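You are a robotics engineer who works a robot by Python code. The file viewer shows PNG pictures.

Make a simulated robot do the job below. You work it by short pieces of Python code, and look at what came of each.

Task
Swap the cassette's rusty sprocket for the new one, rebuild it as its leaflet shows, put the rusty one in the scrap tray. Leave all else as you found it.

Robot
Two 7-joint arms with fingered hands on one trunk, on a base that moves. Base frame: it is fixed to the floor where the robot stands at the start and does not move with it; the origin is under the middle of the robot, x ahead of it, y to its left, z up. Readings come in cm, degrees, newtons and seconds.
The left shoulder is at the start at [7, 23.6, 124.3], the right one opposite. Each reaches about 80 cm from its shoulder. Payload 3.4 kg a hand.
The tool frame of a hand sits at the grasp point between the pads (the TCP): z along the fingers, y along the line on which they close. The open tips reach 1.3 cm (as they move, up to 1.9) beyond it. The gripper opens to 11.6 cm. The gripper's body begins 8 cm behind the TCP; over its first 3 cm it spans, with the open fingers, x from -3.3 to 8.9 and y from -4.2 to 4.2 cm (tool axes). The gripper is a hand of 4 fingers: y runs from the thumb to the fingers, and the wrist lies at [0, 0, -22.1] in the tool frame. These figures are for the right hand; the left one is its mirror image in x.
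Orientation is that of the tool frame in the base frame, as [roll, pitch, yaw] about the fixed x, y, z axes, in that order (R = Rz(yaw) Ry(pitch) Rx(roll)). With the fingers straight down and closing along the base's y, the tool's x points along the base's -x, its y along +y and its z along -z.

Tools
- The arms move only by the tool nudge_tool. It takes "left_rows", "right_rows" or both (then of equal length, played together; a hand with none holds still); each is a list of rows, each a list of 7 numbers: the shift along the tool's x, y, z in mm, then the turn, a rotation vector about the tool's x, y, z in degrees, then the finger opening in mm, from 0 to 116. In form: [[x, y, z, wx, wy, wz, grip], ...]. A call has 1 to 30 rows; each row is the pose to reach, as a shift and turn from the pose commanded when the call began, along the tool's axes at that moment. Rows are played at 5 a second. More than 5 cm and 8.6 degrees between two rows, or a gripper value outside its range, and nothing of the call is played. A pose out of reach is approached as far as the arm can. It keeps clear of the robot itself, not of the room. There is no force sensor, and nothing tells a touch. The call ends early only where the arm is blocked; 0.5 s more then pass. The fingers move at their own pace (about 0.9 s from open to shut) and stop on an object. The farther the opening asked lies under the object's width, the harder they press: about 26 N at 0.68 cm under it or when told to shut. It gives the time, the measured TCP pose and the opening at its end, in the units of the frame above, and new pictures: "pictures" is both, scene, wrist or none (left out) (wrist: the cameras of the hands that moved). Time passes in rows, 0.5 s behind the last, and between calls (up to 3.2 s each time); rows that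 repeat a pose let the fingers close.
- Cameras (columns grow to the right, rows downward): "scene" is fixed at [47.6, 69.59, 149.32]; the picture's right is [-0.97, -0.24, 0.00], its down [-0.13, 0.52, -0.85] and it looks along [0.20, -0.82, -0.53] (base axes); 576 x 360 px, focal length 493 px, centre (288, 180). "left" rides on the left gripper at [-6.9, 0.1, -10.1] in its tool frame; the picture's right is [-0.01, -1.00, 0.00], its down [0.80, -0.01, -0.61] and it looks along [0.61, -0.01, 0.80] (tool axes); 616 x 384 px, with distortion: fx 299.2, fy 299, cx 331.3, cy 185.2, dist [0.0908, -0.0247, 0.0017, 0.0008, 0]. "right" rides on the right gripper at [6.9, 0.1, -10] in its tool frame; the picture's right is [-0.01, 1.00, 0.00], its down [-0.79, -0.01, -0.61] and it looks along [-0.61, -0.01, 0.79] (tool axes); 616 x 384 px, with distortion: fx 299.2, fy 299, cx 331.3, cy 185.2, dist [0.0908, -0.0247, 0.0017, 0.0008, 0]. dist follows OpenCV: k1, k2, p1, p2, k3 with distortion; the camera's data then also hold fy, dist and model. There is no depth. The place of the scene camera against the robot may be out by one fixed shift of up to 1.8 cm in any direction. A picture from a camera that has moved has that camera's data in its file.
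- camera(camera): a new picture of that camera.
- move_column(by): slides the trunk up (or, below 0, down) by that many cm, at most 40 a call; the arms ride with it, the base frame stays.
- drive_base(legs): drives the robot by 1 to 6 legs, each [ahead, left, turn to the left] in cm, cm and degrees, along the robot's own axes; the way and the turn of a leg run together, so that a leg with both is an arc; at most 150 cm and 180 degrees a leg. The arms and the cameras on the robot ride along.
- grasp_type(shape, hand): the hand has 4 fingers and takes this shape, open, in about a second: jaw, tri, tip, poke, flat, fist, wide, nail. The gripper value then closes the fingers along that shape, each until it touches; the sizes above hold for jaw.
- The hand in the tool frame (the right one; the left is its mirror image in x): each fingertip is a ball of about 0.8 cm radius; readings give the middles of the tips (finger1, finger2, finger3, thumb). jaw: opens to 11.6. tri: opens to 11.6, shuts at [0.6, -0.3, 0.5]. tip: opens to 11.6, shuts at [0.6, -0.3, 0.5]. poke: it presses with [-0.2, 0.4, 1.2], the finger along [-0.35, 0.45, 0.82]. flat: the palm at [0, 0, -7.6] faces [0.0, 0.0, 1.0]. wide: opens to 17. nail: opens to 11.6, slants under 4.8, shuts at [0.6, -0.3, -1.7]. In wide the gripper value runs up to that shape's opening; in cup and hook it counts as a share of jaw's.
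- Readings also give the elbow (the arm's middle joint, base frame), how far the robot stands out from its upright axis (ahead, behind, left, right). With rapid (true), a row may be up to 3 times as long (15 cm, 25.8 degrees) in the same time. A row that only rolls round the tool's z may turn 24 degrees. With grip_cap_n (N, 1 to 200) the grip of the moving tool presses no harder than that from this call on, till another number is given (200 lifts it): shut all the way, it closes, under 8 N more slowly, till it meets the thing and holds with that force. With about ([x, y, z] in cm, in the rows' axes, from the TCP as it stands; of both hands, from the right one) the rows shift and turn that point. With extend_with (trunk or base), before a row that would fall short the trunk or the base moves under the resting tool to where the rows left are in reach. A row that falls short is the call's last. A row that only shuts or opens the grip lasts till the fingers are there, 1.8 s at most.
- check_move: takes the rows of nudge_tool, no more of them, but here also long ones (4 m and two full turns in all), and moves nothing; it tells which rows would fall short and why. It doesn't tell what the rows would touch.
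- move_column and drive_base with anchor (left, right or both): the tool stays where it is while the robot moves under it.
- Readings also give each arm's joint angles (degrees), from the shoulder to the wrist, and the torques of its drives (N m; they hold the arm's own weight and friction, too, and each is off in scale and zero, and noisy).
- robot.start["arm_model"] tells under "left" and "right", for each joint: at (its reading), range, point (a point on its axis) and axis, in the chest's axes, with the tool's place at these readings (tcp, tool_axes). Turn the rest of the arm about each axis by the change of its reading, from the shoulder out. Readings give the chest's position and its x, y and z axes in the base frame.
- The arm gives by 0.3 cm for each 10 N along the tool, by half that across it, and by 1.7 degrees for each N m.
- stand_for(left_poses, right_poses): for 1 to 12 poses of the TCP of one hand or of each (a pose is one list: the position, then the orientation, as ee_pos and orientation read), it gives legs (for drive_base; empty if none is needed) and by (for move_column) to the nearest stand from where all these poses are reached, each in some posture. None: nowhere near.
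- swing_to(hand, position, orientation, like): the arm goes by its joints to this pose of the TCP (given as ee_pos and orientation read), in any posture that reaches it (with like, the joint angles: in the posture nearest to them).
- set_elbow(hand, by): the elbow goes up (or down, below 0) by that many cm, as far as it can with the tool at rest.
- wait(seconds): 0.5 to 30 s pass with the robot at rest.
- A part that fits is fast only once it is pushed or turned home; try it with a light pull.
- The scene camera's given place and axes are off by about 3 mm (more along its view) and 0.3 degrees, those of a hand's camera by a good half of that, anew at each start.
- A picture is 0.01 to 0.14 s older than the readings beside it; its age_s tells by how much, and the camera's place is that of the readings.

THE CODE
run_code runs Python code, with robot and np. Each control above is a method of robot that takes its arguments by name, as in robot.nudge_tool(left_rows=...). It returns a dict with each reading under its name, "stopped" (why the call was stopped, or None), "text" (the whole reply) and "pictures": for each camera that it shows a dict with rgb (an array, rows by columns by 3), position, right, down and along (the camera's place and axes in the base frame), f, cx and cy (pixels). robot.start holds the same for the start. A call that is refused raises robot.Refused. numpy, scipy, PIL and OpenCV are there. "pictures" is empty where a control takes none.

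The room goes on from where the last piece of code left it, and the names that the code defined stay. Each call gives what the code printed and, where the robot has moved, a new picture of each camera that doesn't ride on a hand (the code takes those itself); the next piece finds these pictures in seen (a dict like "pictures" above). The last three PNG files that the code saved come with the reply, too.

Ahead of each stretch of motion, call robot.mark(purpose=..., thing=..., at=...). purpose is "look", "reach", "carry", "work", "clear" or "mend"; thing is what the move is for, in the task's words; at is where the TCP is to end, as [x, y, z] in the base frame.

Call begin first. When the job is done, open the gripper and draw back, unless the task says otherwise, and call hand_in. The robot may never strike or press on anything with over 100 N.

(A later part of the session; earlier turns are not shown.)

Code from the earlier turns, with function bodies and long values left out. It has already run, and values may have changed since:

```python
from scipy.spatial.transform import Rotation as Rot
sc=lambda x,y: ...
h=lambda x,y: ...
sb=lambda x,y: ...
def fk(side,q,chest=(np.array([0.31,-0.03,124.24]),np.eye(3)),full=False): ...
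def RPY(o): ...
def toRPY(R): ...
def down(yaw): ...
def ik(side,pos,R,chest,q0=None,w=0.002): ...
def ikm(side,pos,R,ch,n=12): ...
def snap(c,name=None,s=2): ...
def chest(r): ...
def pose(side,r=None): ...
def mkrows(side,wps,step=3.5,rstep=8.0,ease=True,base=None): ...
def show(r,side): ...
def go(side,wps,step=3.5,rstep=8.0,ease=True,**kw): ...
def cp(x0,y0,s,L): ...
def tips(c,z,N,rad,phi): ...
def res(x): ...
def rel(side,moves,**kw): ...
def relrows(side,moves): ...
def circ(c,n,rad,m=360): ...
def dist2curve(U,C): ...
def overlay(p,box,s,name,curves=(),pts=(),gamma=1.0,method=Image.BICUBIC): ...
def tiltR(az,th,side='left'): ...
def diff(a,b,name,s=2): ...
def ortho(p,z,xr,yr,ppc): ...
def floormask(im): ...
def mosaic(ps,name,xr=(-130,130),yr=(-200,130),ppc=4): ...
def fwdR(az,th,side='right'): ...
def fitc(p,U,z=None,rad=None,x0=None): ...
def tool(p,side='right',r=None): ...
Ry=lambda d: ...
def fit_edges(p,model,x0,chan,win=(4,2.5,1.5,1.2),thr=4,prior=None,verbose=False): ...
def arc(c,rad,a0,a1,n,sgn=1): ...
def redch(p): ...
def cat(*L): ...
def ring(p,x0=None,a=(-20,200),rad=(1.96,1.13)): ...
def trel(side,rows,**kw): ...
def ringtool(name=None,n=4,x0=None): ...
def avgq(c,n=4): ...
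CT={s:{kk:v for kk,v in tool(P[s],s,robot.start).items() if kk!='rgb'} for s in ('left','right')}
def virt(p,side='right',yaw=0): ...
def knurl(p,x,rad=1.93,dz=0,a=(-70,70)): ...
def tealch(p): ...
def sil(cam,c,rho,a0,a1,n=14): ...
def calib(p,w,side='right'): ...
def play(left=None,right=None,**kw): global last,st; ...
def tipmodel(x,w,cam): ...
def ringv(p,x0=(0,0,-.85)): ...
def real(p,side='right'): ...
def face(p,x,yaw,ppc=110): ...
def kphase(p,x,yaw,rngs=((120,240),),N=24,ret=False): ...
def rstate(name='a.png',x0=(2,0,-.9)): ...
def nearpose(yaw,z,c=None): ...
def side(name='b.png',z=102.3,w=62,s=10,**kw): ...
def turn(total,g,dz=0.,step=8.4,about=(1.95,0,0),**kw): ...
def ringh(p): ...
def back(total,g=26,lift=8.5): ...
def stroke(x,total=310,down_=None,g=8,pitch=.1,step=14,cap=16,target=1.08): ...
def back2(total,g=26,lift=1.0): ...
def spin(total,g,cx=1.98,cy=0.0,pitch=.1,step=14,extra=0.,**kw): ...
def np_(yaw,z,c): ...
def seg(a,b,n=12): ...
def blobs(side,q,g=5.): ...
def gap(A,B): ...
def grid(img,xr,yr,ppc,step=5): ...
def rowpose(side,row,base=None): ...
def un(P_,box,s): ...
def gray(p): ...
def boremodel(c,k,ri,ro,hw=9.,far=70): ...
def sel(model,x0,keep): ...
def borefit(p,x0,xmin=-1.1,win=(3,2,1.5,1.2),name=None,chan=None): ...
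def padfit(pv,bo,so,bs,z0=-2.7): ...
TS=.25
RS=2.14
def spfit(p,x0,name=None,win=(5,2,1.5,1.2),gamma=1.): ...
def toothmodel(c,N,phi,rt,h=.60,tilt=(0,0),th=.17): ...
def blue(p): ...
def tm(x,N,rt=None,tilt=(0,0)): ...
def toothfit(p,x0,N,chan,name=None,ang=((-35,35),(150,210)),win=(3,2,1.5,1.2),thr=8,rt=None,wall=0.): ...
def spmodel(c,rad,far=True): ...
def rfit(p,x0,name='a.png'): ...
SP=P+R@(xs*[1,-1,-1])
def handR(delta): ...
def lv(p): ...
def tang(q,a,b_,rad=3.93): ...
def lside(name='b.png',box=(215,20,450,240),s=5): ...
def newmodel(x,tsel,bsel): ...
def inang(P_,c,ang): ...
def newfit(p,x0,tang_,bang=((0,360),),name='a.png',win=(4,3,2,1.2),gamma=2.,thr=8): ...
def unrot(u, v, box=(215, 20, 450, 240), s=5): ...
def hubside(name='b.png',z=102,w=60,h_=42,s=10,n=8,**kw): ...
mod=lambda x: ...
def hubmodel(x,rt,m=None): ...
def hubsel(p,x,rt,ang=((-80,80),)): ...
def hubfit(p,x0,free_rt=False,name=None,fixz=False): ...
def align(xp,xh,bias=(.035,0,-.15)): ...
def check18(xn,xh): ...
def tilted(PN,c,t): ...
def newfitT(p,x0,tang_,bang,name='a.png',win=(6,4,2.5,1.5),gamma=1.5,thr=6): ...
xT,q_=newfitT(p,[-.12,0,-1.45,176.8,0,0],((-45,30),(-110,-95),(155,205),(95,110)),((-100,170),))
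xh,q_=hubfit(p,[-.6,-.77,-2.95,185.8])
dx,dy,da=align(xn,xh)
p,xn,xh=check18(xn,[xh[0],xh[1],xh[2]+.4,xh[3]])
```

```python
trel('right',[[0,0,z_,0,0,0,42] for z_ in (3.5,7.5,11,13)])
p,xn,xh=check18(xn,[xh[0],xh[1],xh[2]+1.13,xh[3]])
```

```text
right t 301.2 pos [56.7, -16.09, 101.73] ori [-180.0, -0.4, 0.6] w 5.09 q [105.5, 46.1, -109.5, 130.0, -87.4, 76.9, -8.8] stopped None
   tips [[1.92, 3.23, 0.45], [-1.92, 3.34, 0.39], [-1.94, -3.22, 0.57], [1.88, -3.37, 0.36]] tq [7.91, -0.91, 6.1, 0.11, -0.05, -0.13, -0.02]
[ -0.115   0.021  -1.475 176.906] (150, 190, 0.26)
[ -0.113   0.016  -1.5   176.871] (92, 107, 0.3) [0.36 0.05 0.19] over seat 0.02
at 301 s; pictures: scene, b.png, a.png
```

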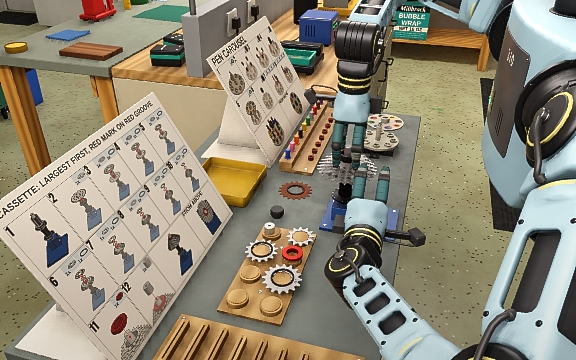

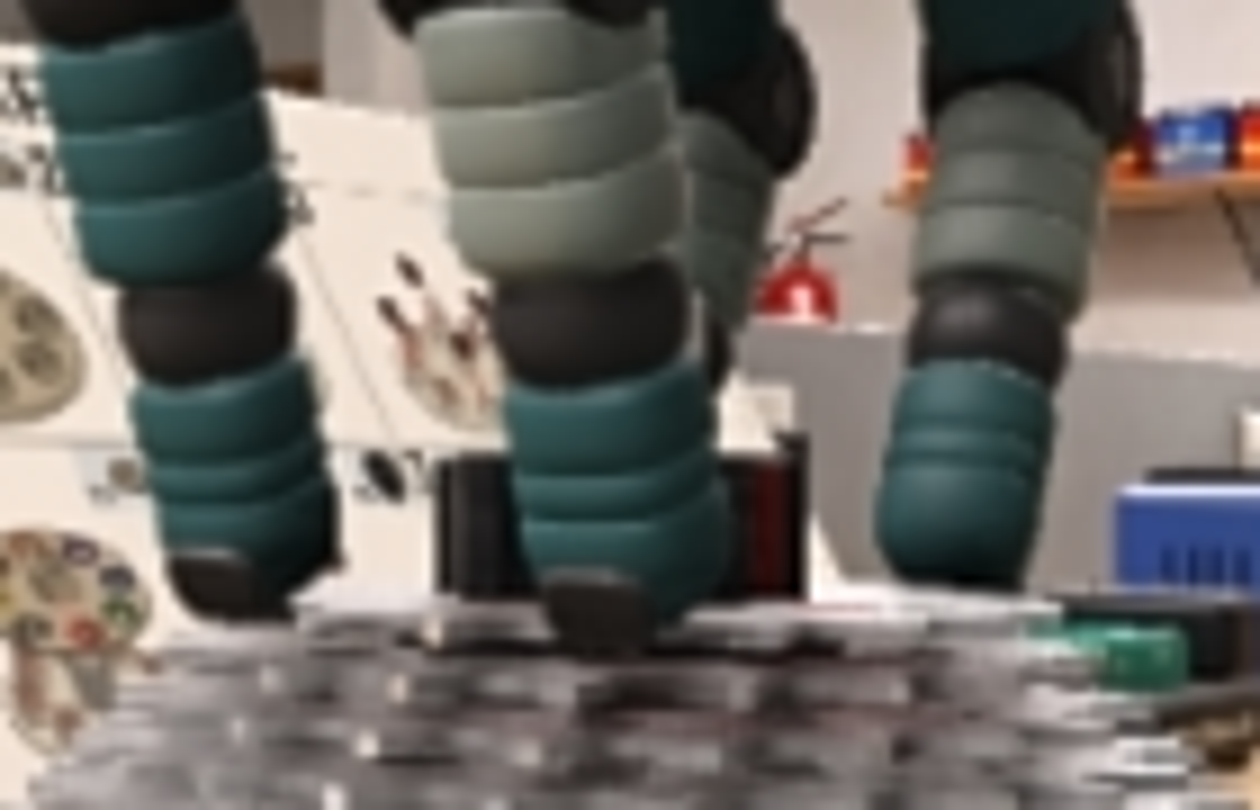

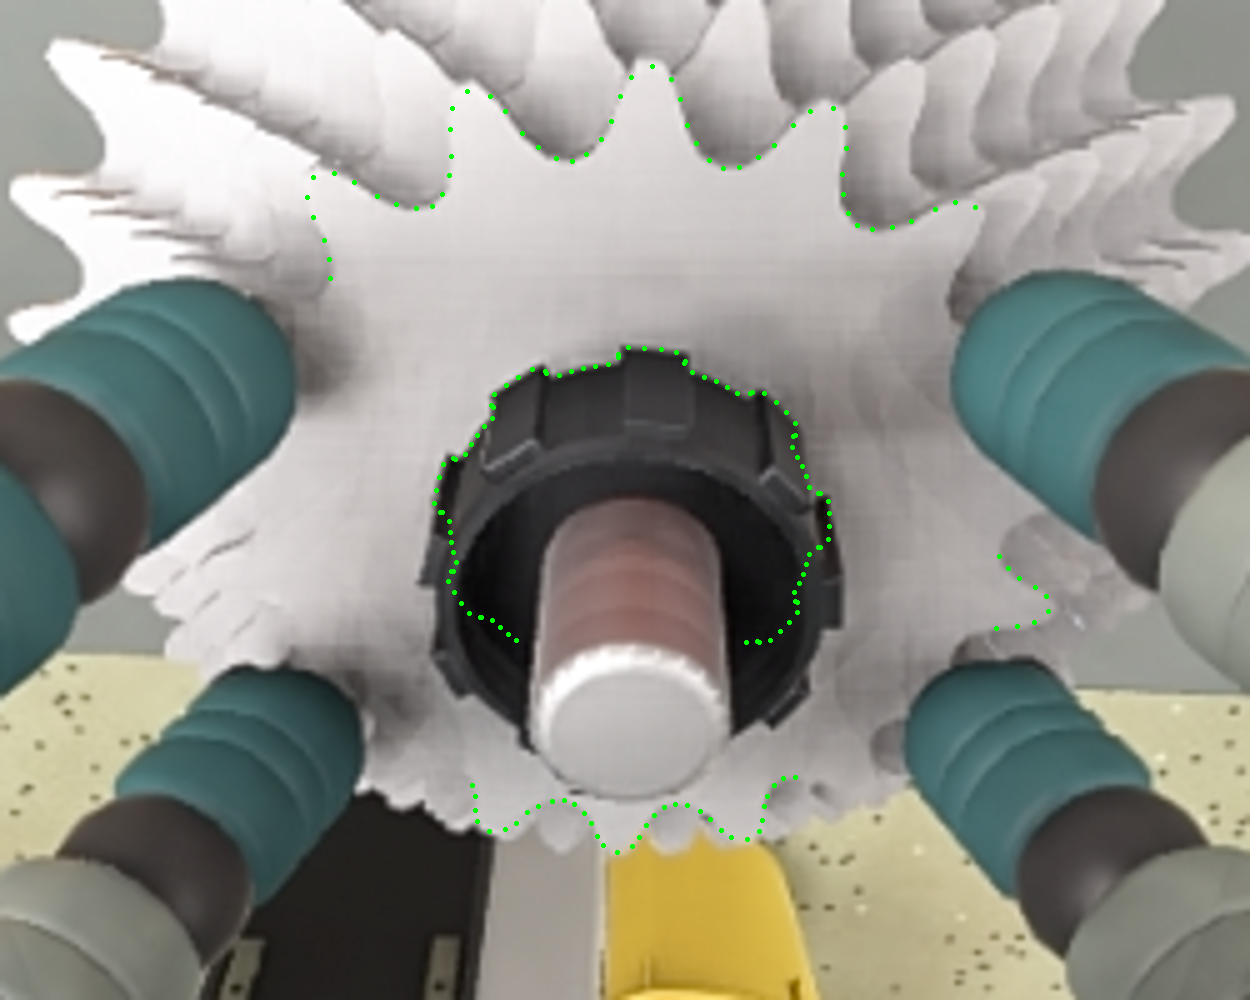

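```python
robot.mark(purpose='clear',thing='new sprocket',at=[56.8,-16.1,105.3])
trel('right',[[0,0,-2,0,0,0,42],[0,0,-2,0,0,0,61],[0,0,-14,0,0,0,62],[0,0,-32,0,0,0,62]])
pl=hubside(w=70,h_=45,s=9)
robot.mark(purpose='reach',thing='spacer',at=[67.1,-24,88.7])
RSp=down(0)@Rot.from_rotvec([0,np.radians(-2),0]).as_matrix()
def atnear(c,z,R,cx=1.9): return np.r_[c[:2],z]-R@[cx,0,0]
go('right',[((59,-17.5,106.3),RSp,55),((65,-22.5,103.5),RSp,45),(atnear(SP,96,RSp),RSp,33),(atnear(SP,88.7,RSp),RSp,32,2.2)],step=3.3)
p=avgq('right',10);pv=virt(p);a_=p['rgb'].astype(float)
FAR=150
xs,q_=fit_edges(pv,lambda x:spmodel(x[:3],RS),[1.8,0,-2.75],a_[...,0],win=(6,3,1.5,1.2),thr=10);print(xs,q_)
overlay(pv,(220,30,440,220),5.5,'a.png',pts=[spmodel(xs,RS)[0]],gamma=.8)
```

```text
right t 303.2 pos [56.93, -16.19, 104.75] ori [179.9, -0.4, 0.7] w 6.25 q [108.3, 47.0, -106.0, 130.2, -82.5, 80.2, -9.9] stopped None
   tips [[1.91, 3.95, 0.38], [-1.93, 3.9, 0.35], [-1.97, -3.94, 0.41], [1.93, -3.9, 0.44]] tq [10.48, -1.46, 8.67, -0.65, -0.16, 0.02, 0.0]
right t 305.9 pos [66.88, -23.85, 88.53] ori [-179.8, 2.4, 0.0] w 3.05 q [89.7, 45.3, -116.5, 99.9, -93.0, 64.9, -35.2] stopped None
   tips [[1.87, 2.39, 0.48], [-1.94, 2.39, 0.44], [-1.87, -2.41, 0.5], [1.93, -2.49, 0.55]] tq [12.14, 0.17, 8.31, 0.33, -0.21, -0.07, 0.12]
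[ 2.125 -0.163 -2.717] (73, 80, 0.2)
at 306 s; pictures: scene, b.png, a.png
```

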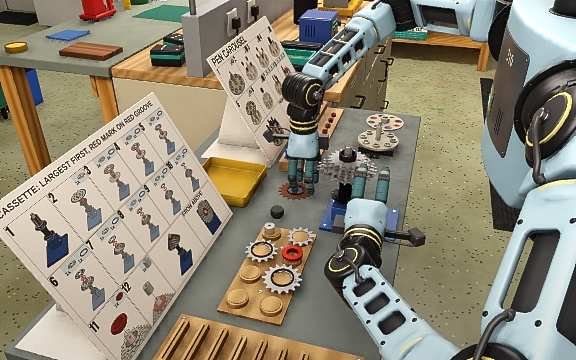

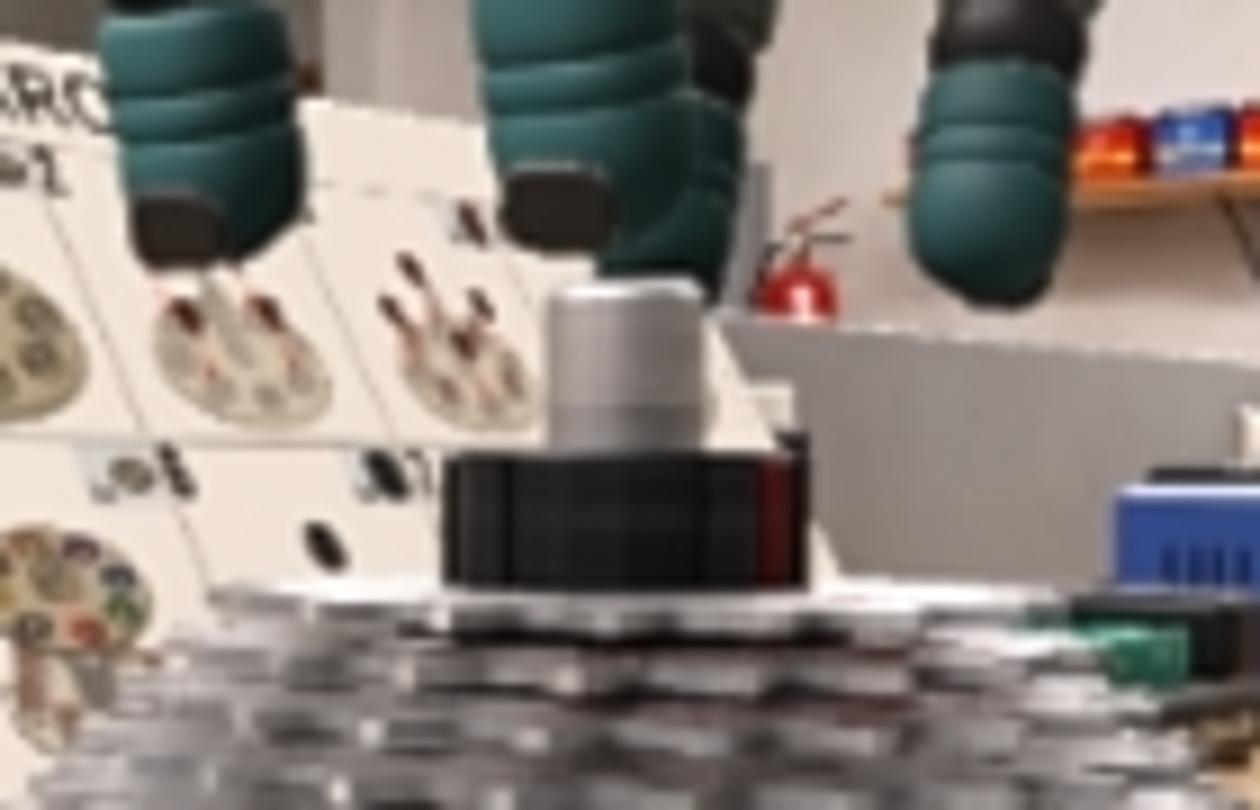

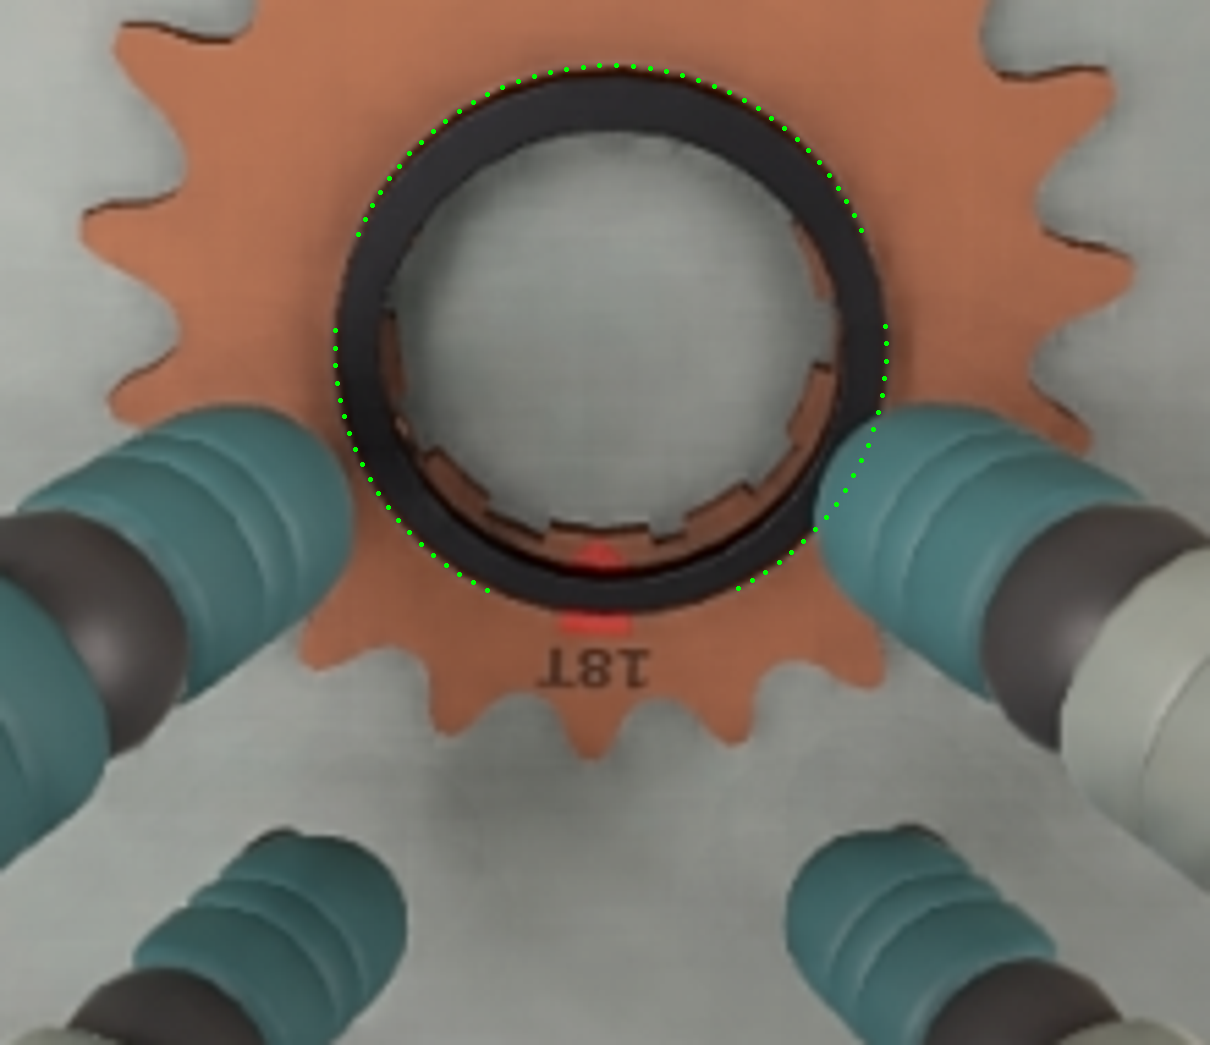

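```python
trel('right',[[2.6,1.6,5,0,0,0,32],[2.8,1.6,9,0,0,0,32],[2.8,1.6,10.8,0,0,0,32],[2.8,1.6,10.8,0,0,0,14],[2.8,1.6,10.8,0,0,0,14]],grip_cap_n=6)
def spfit2(p,x0,name='a.png',ch=None,gamma=.8):
    pv=virt(p)
    def mod(x):
        c=np.array(x[:3]);t=c+[0,0,TS]
        return cat(arc(c,RS,-55,55,36,-1),arc(t,RS,150,210,20,-1))
    x,q_=fit_edges(pv,mod,x0,p['rgb'][...,0].astype(float) if ch is None else ch,win=(5,3,1.5,1.2),thr=8)
    overlay(pv,(220,30,440,220),5.5,name,pts=[mod(x)[0]],gamma=gamma);return x,q_
p=avgq('right',10);xs,q_=spfit2(p,[1.84,0,-1.8]);print(xs,q_)
```

```text
right t 307.9 pos [67.27, -24.05, 87.65] ori [-180.0, 2.0, 0.1] w 2.06 q [88.6, 44.7, -116.7, 98.4, -93.7, 63.8, -35.6] stopped None
   tips [[1.88, 2.01, 0.44], [-1.91, 1.27, 0.29], [-1.83, -1.2, 0.3], [1.94, -1.97, 0.44]] tq [9.69, -0.64, 6.65, 0.06, -0.07, -0.13, 0.01]
[ 1.773  0.01  -1.922] (56, 56, 0.13)
at 308 s; pictures: scene, a.png
```

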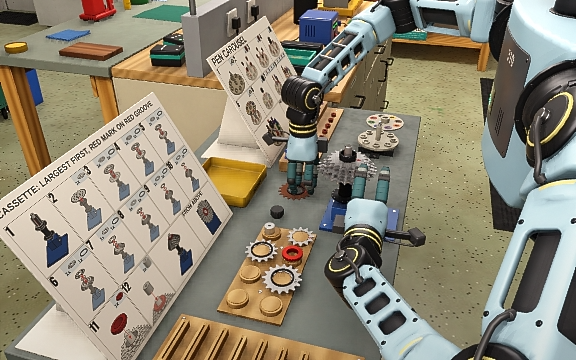

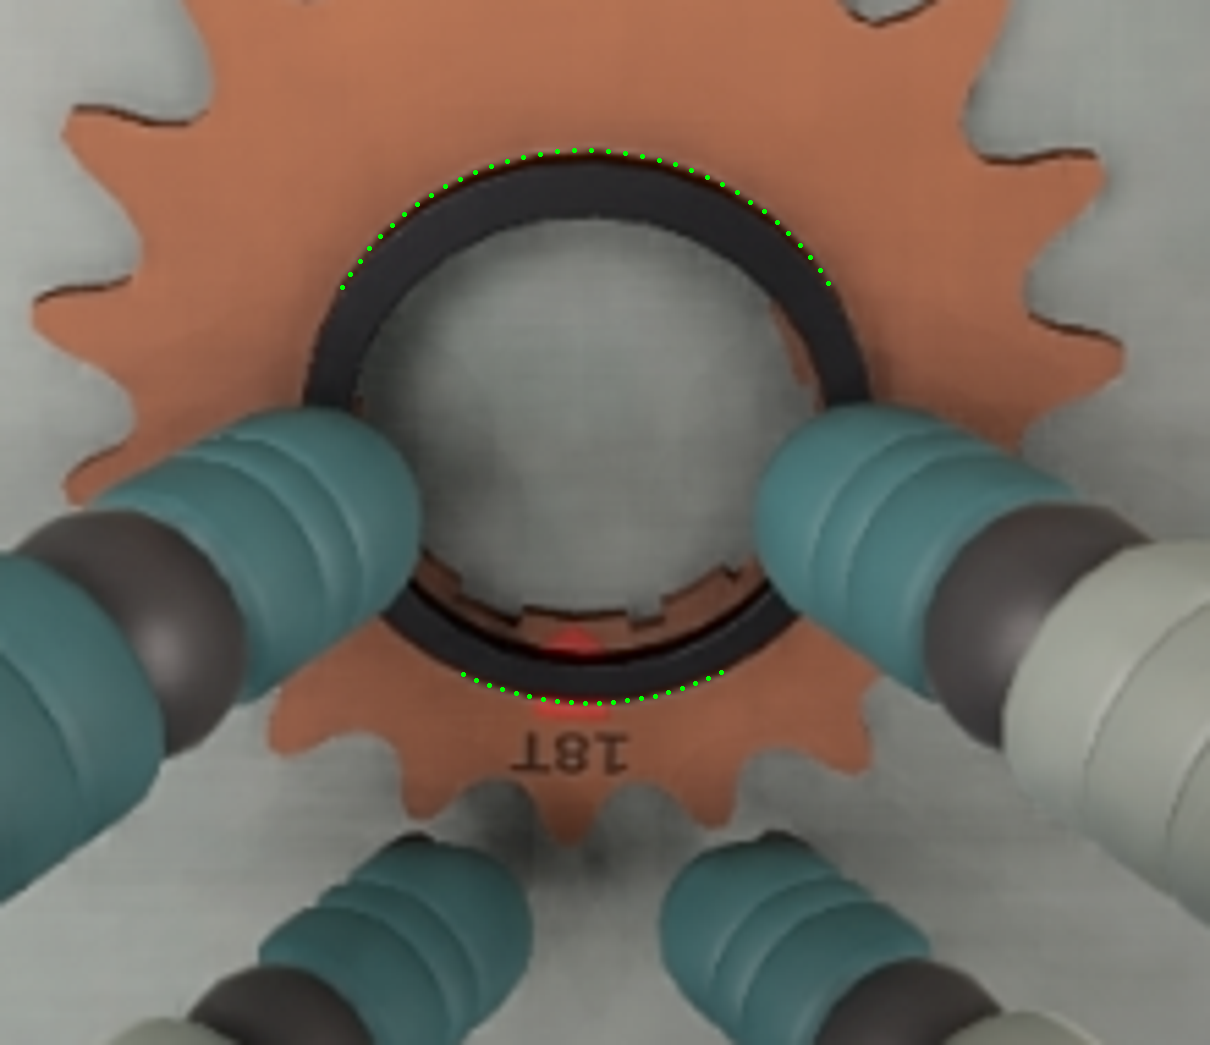

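```python
robot.mark(purpose='carry',thing='spacer',at=[67.25,-24.05,89.2])
rel('right',[(0,0,.3,0,14),(0,0,.9,0,14),(0,0,1.7,0,14)])
p=avgq('right',10);xs,q_=spfit2(p,xs);print(xs,q_)
```

```text
right t 309.1 pos [67.28, -24.14, 89.13] ori [-179.6, 2.3, 0.1] w 2.02 q [90.1, 45.8, -115.8, 99.9, -92.6, 65.7, -35.8] stopped None
   tips [[1.88, 2.01, 0.44], [-1.83, 0.84, 0.18], [-1.88, -0.77, 0.1], [1.9, -1.93, 0.33]] tq [12.61, -0.71, 9.1, 0.03, -0.1, 0.04, 0.01]
[ 1.762 -0.053 -1.942] (56, 56, 0.2)
at 309 s; pictures: scene, a.png
```

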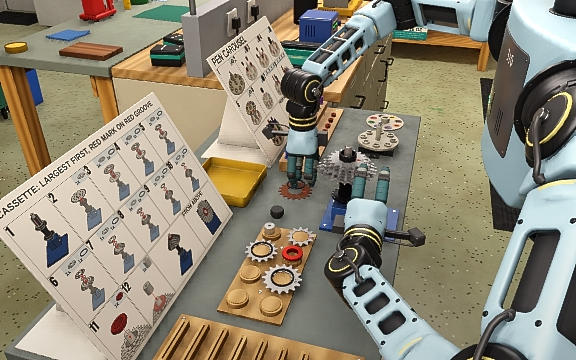

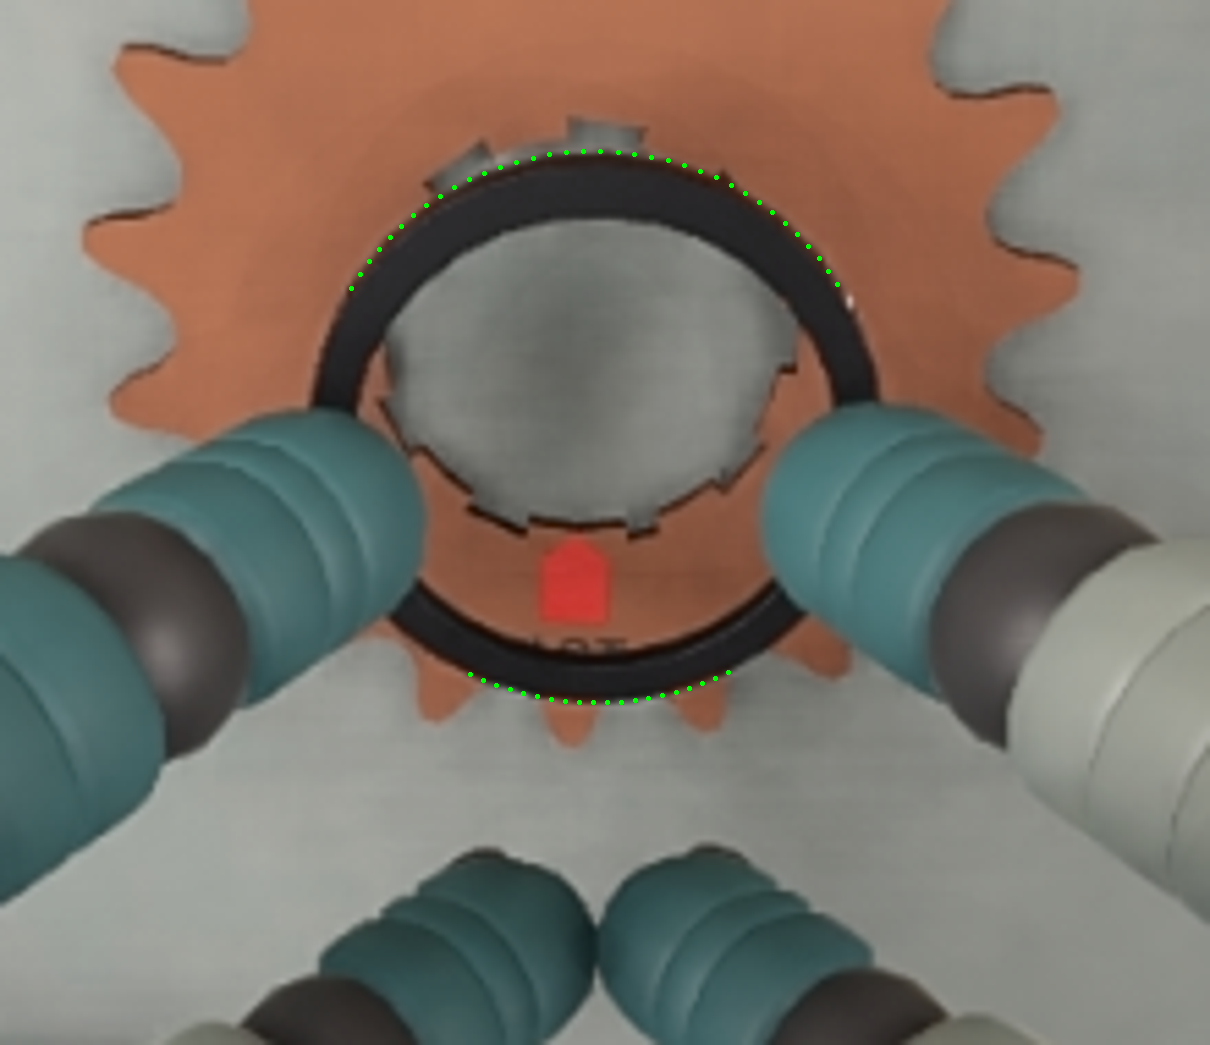

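```python
TILT=0.
def virt(p,side='right',yaw=0):
    q=dict(CT[side]);q['rgb']=p['rgb'];F=Rot.from_rotvec([0,np.radians(TILT),0]).as_matrix()@np.diag([1.,-1,-1])
    for kk in ('position','right','down','along'):q[kk]=F@q[kk]
    return q
TILT=2.2;xs,q_=spfit2(p,xs);print(xs,q_)
AX=np.array([56.75,-16.1])
robot.mark(purpose='carry',thing='spacer',at=[55,-16.1,103.3])
P,R=pose('right');o=np.array([xs[0],xs[1]])
go('right',[(P+[0,0,7],R,14),((65.5,-22.8,104),R,14),((57,-17.3,106.8),R,14),((*(AX-o),106.2),R,14,1.8),((*(AX-o),103.85),R,14,1.2)],step=3.0)
pl=hubside(w=70,h_=45,s=9)
p=avgq('right',10);xs,q_=spfit2(p,xs);print(xs,q_)
xh,q_=hubfit(p,[*xs[:2],-3.65,177.4],name='c.png');print(xh,q_)
```

```text
[ 1.741 -0.055 -1.868] (55, 56, 0.1)
right t 312.1 pos [54.88, -15.84, 103.84] ori [-179.7, 2.3, 0.1] w 2.03 q [107.7, 46.9, -106.8, 131.9, -81.1, 79.4, -8.0] stopped None
   tips [[1.88, 2.01, 0.44], [-1.83, 0.84, 0.18], [-1.88, -0.77, 0.1], [1.9, -1.93, 0.33]] tq [9.42, -0.92, 8.09, -0.51, -0.21, -0.07, 0.14]
[ 1.66  -0.046 -2.011] (40, 56, 0.12)
[  1.784  -0.233  -3.691 177.417] (39, 41, 0.24)
at 312 s; pictures: scene, b.png, a.png, c.png
```

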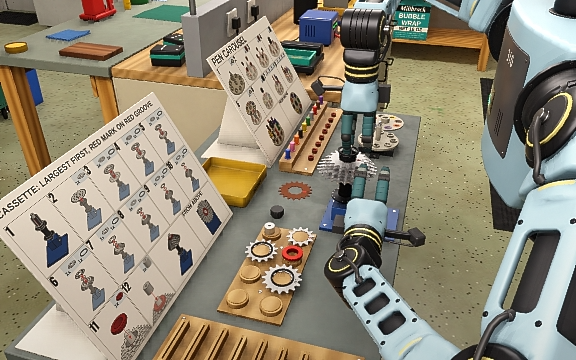

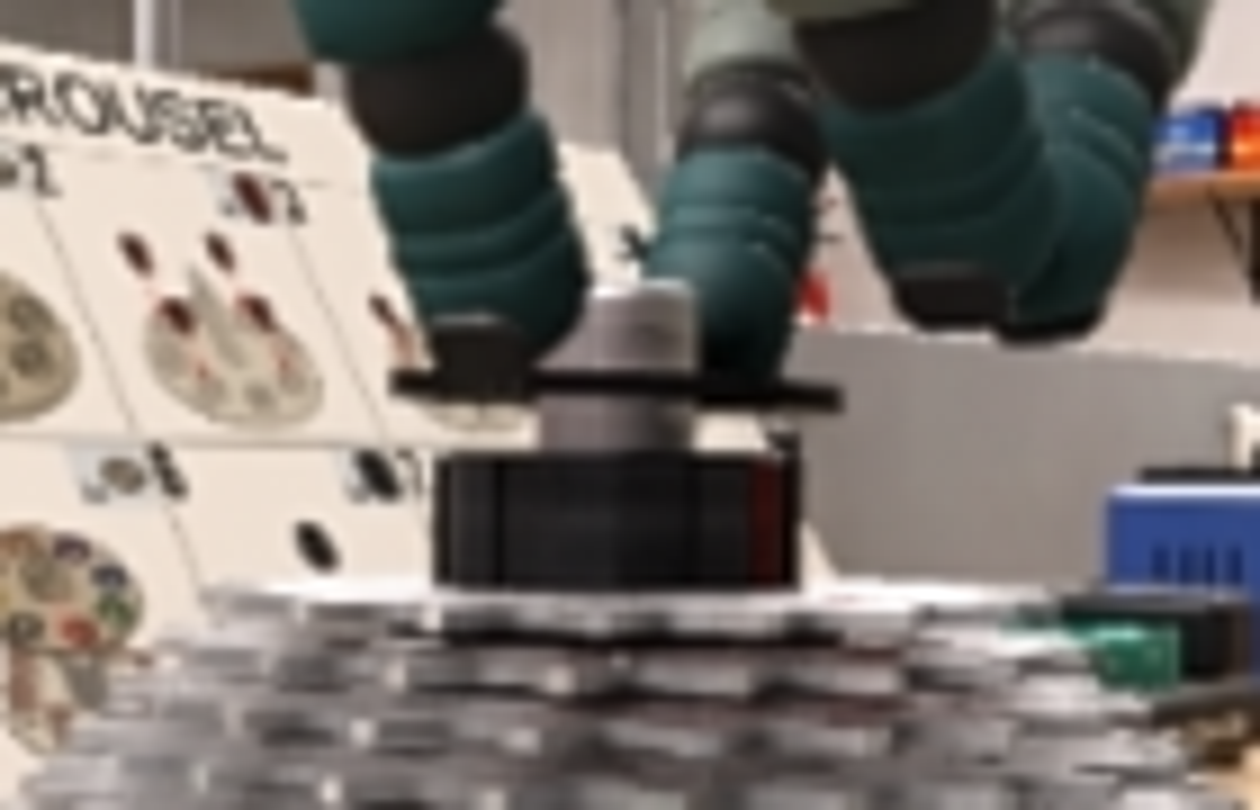

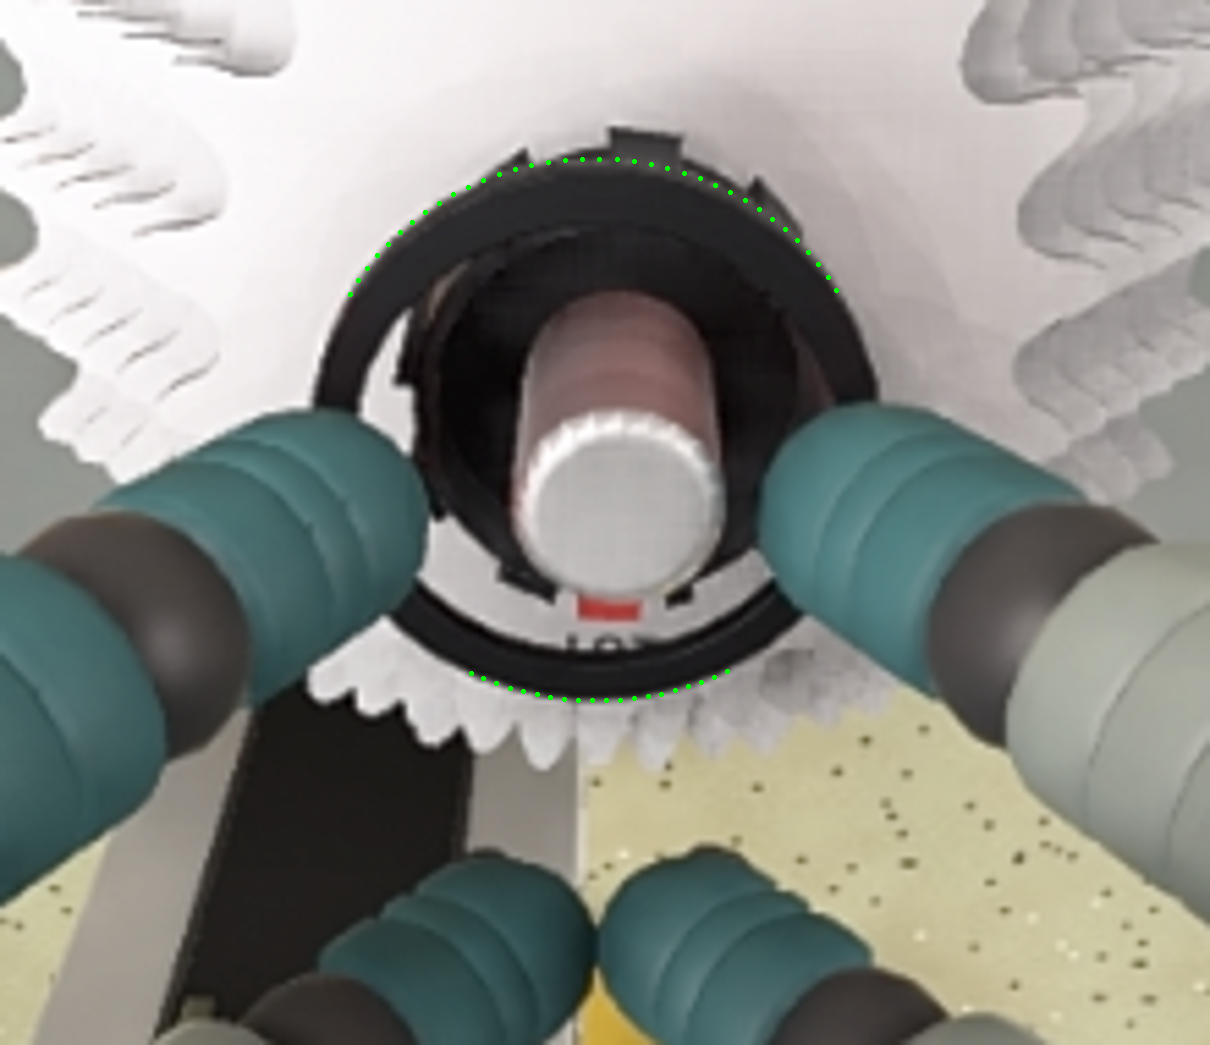

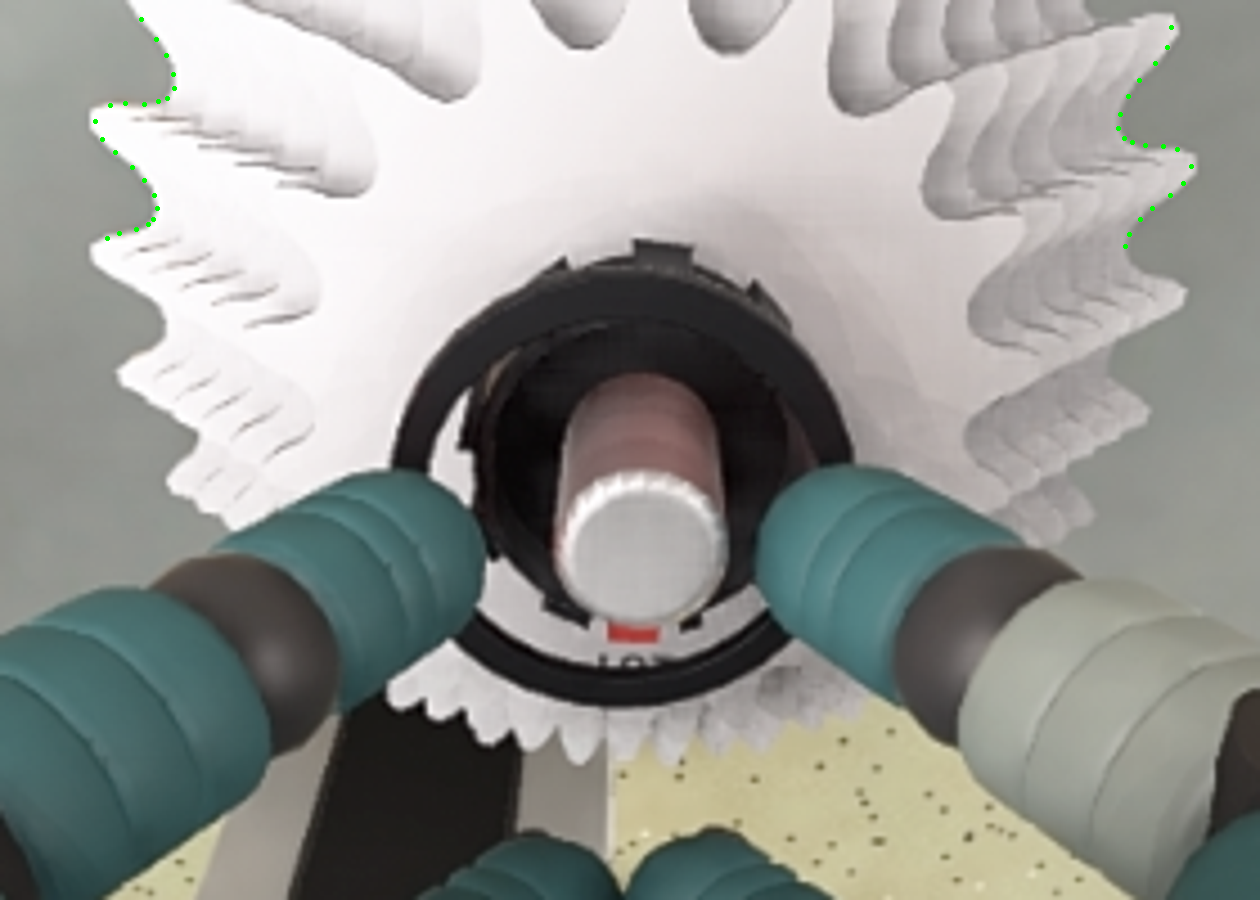

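```python
rel('right',[(.1,-.18,-.2,0,14),(.1,-.18,-.45,0,14),(.1,-.18,-.68,0,14)])
pl=hubside(w=70,h_=45,s=9)
p=avgq('right',10);overlay(p,(240,40,420,200),6.5,'a.png',gamma=.55)
```

```text
right t 313.0 pos [54.98, -16.08, 103.25] ori [-179.7, 2.3, 0.1] w 2.03 q [107.1, 47.2, -107.5, 131.9, -82.2, 78.9, -8.2] stopped None
   tips [[1.88, 2.01, 0.44], [-1.83, 0.84, 0.18], [-1.88, -0.77, 0.1], [1.9, -1.93, 0.33]] tq [9.47, -0.54, 7.67, -0.19, -0.22, -0.09, 0.1]
at 313 s; pictures: scene, b.png, a.png
```

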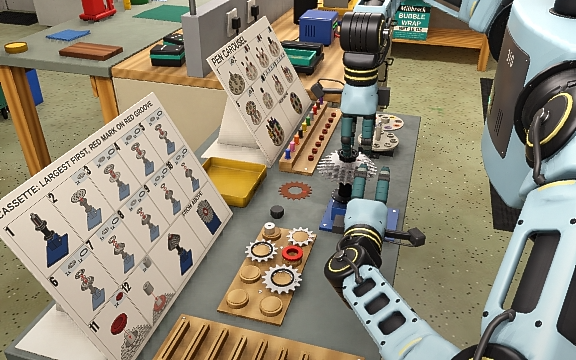

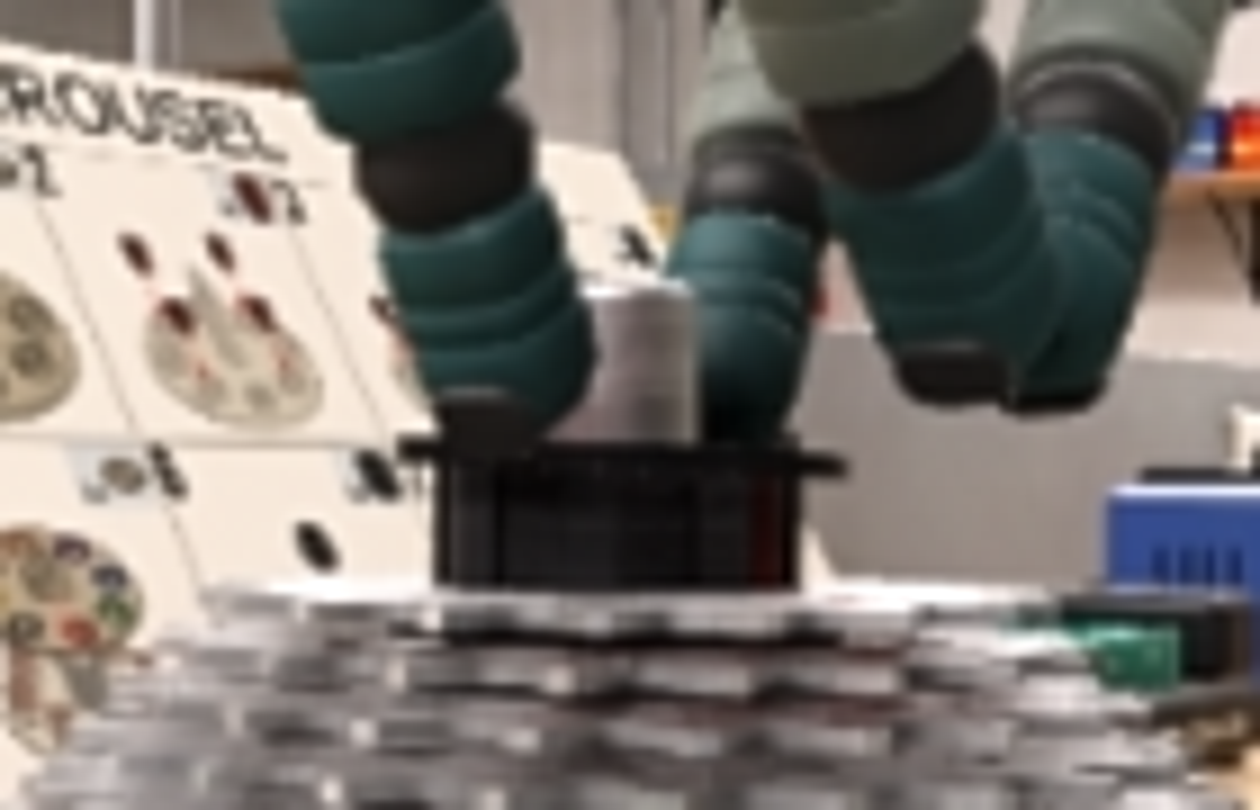

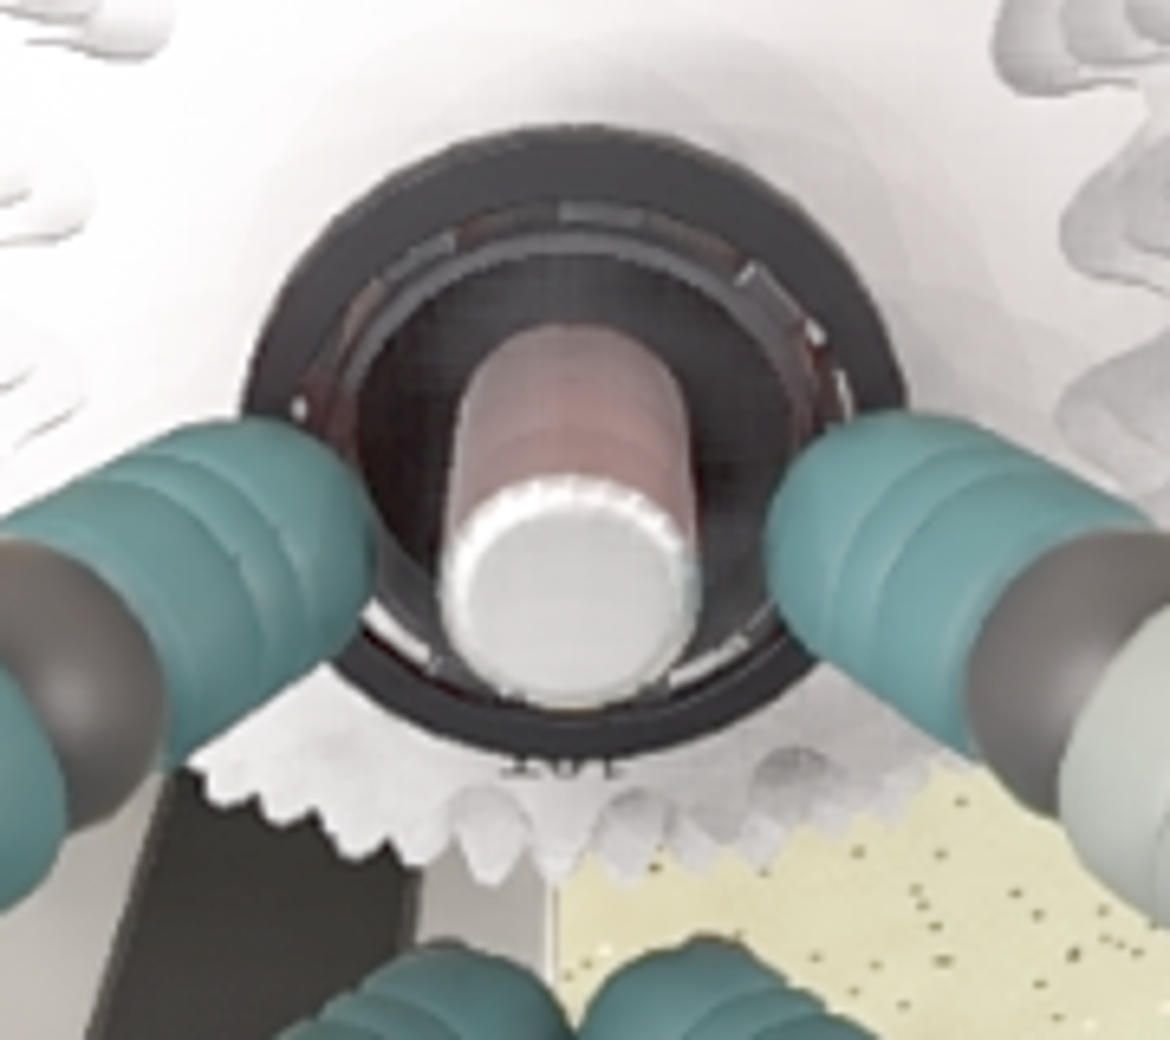

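```python
rel('right',[(0,0,-.17,0,14),(0,0,-.17,0,34),(0,0,-.1,0,34),(0,0,.6,0,36)])
pl=hubside(w=70,h_=45,s=9)
p=avgq('right',10);overlay(p,(240,30,420,190),6.5,'a.png',gamma=.55)
```

```text
right t 314.9 pos [54.89, -15.98, 103.77] ori [-179.7, 2.3, 0.1] w 3.62 q [107.5, 47.4, -106.7, 132.1, -81.4, 79.5, -8.1] stopped None
   tips [[1.92, 2.61, 0.49], [-1.94, 2.64, 0.47], [-1.92, -2.52, 0.47], [1.88, -2.57, 0.44]] tq [10.41, -1.1, 8.33, -0.92, -0.14, 0.02, -0.01]
at 315 s; pictures: scene, b.png, a.png
```

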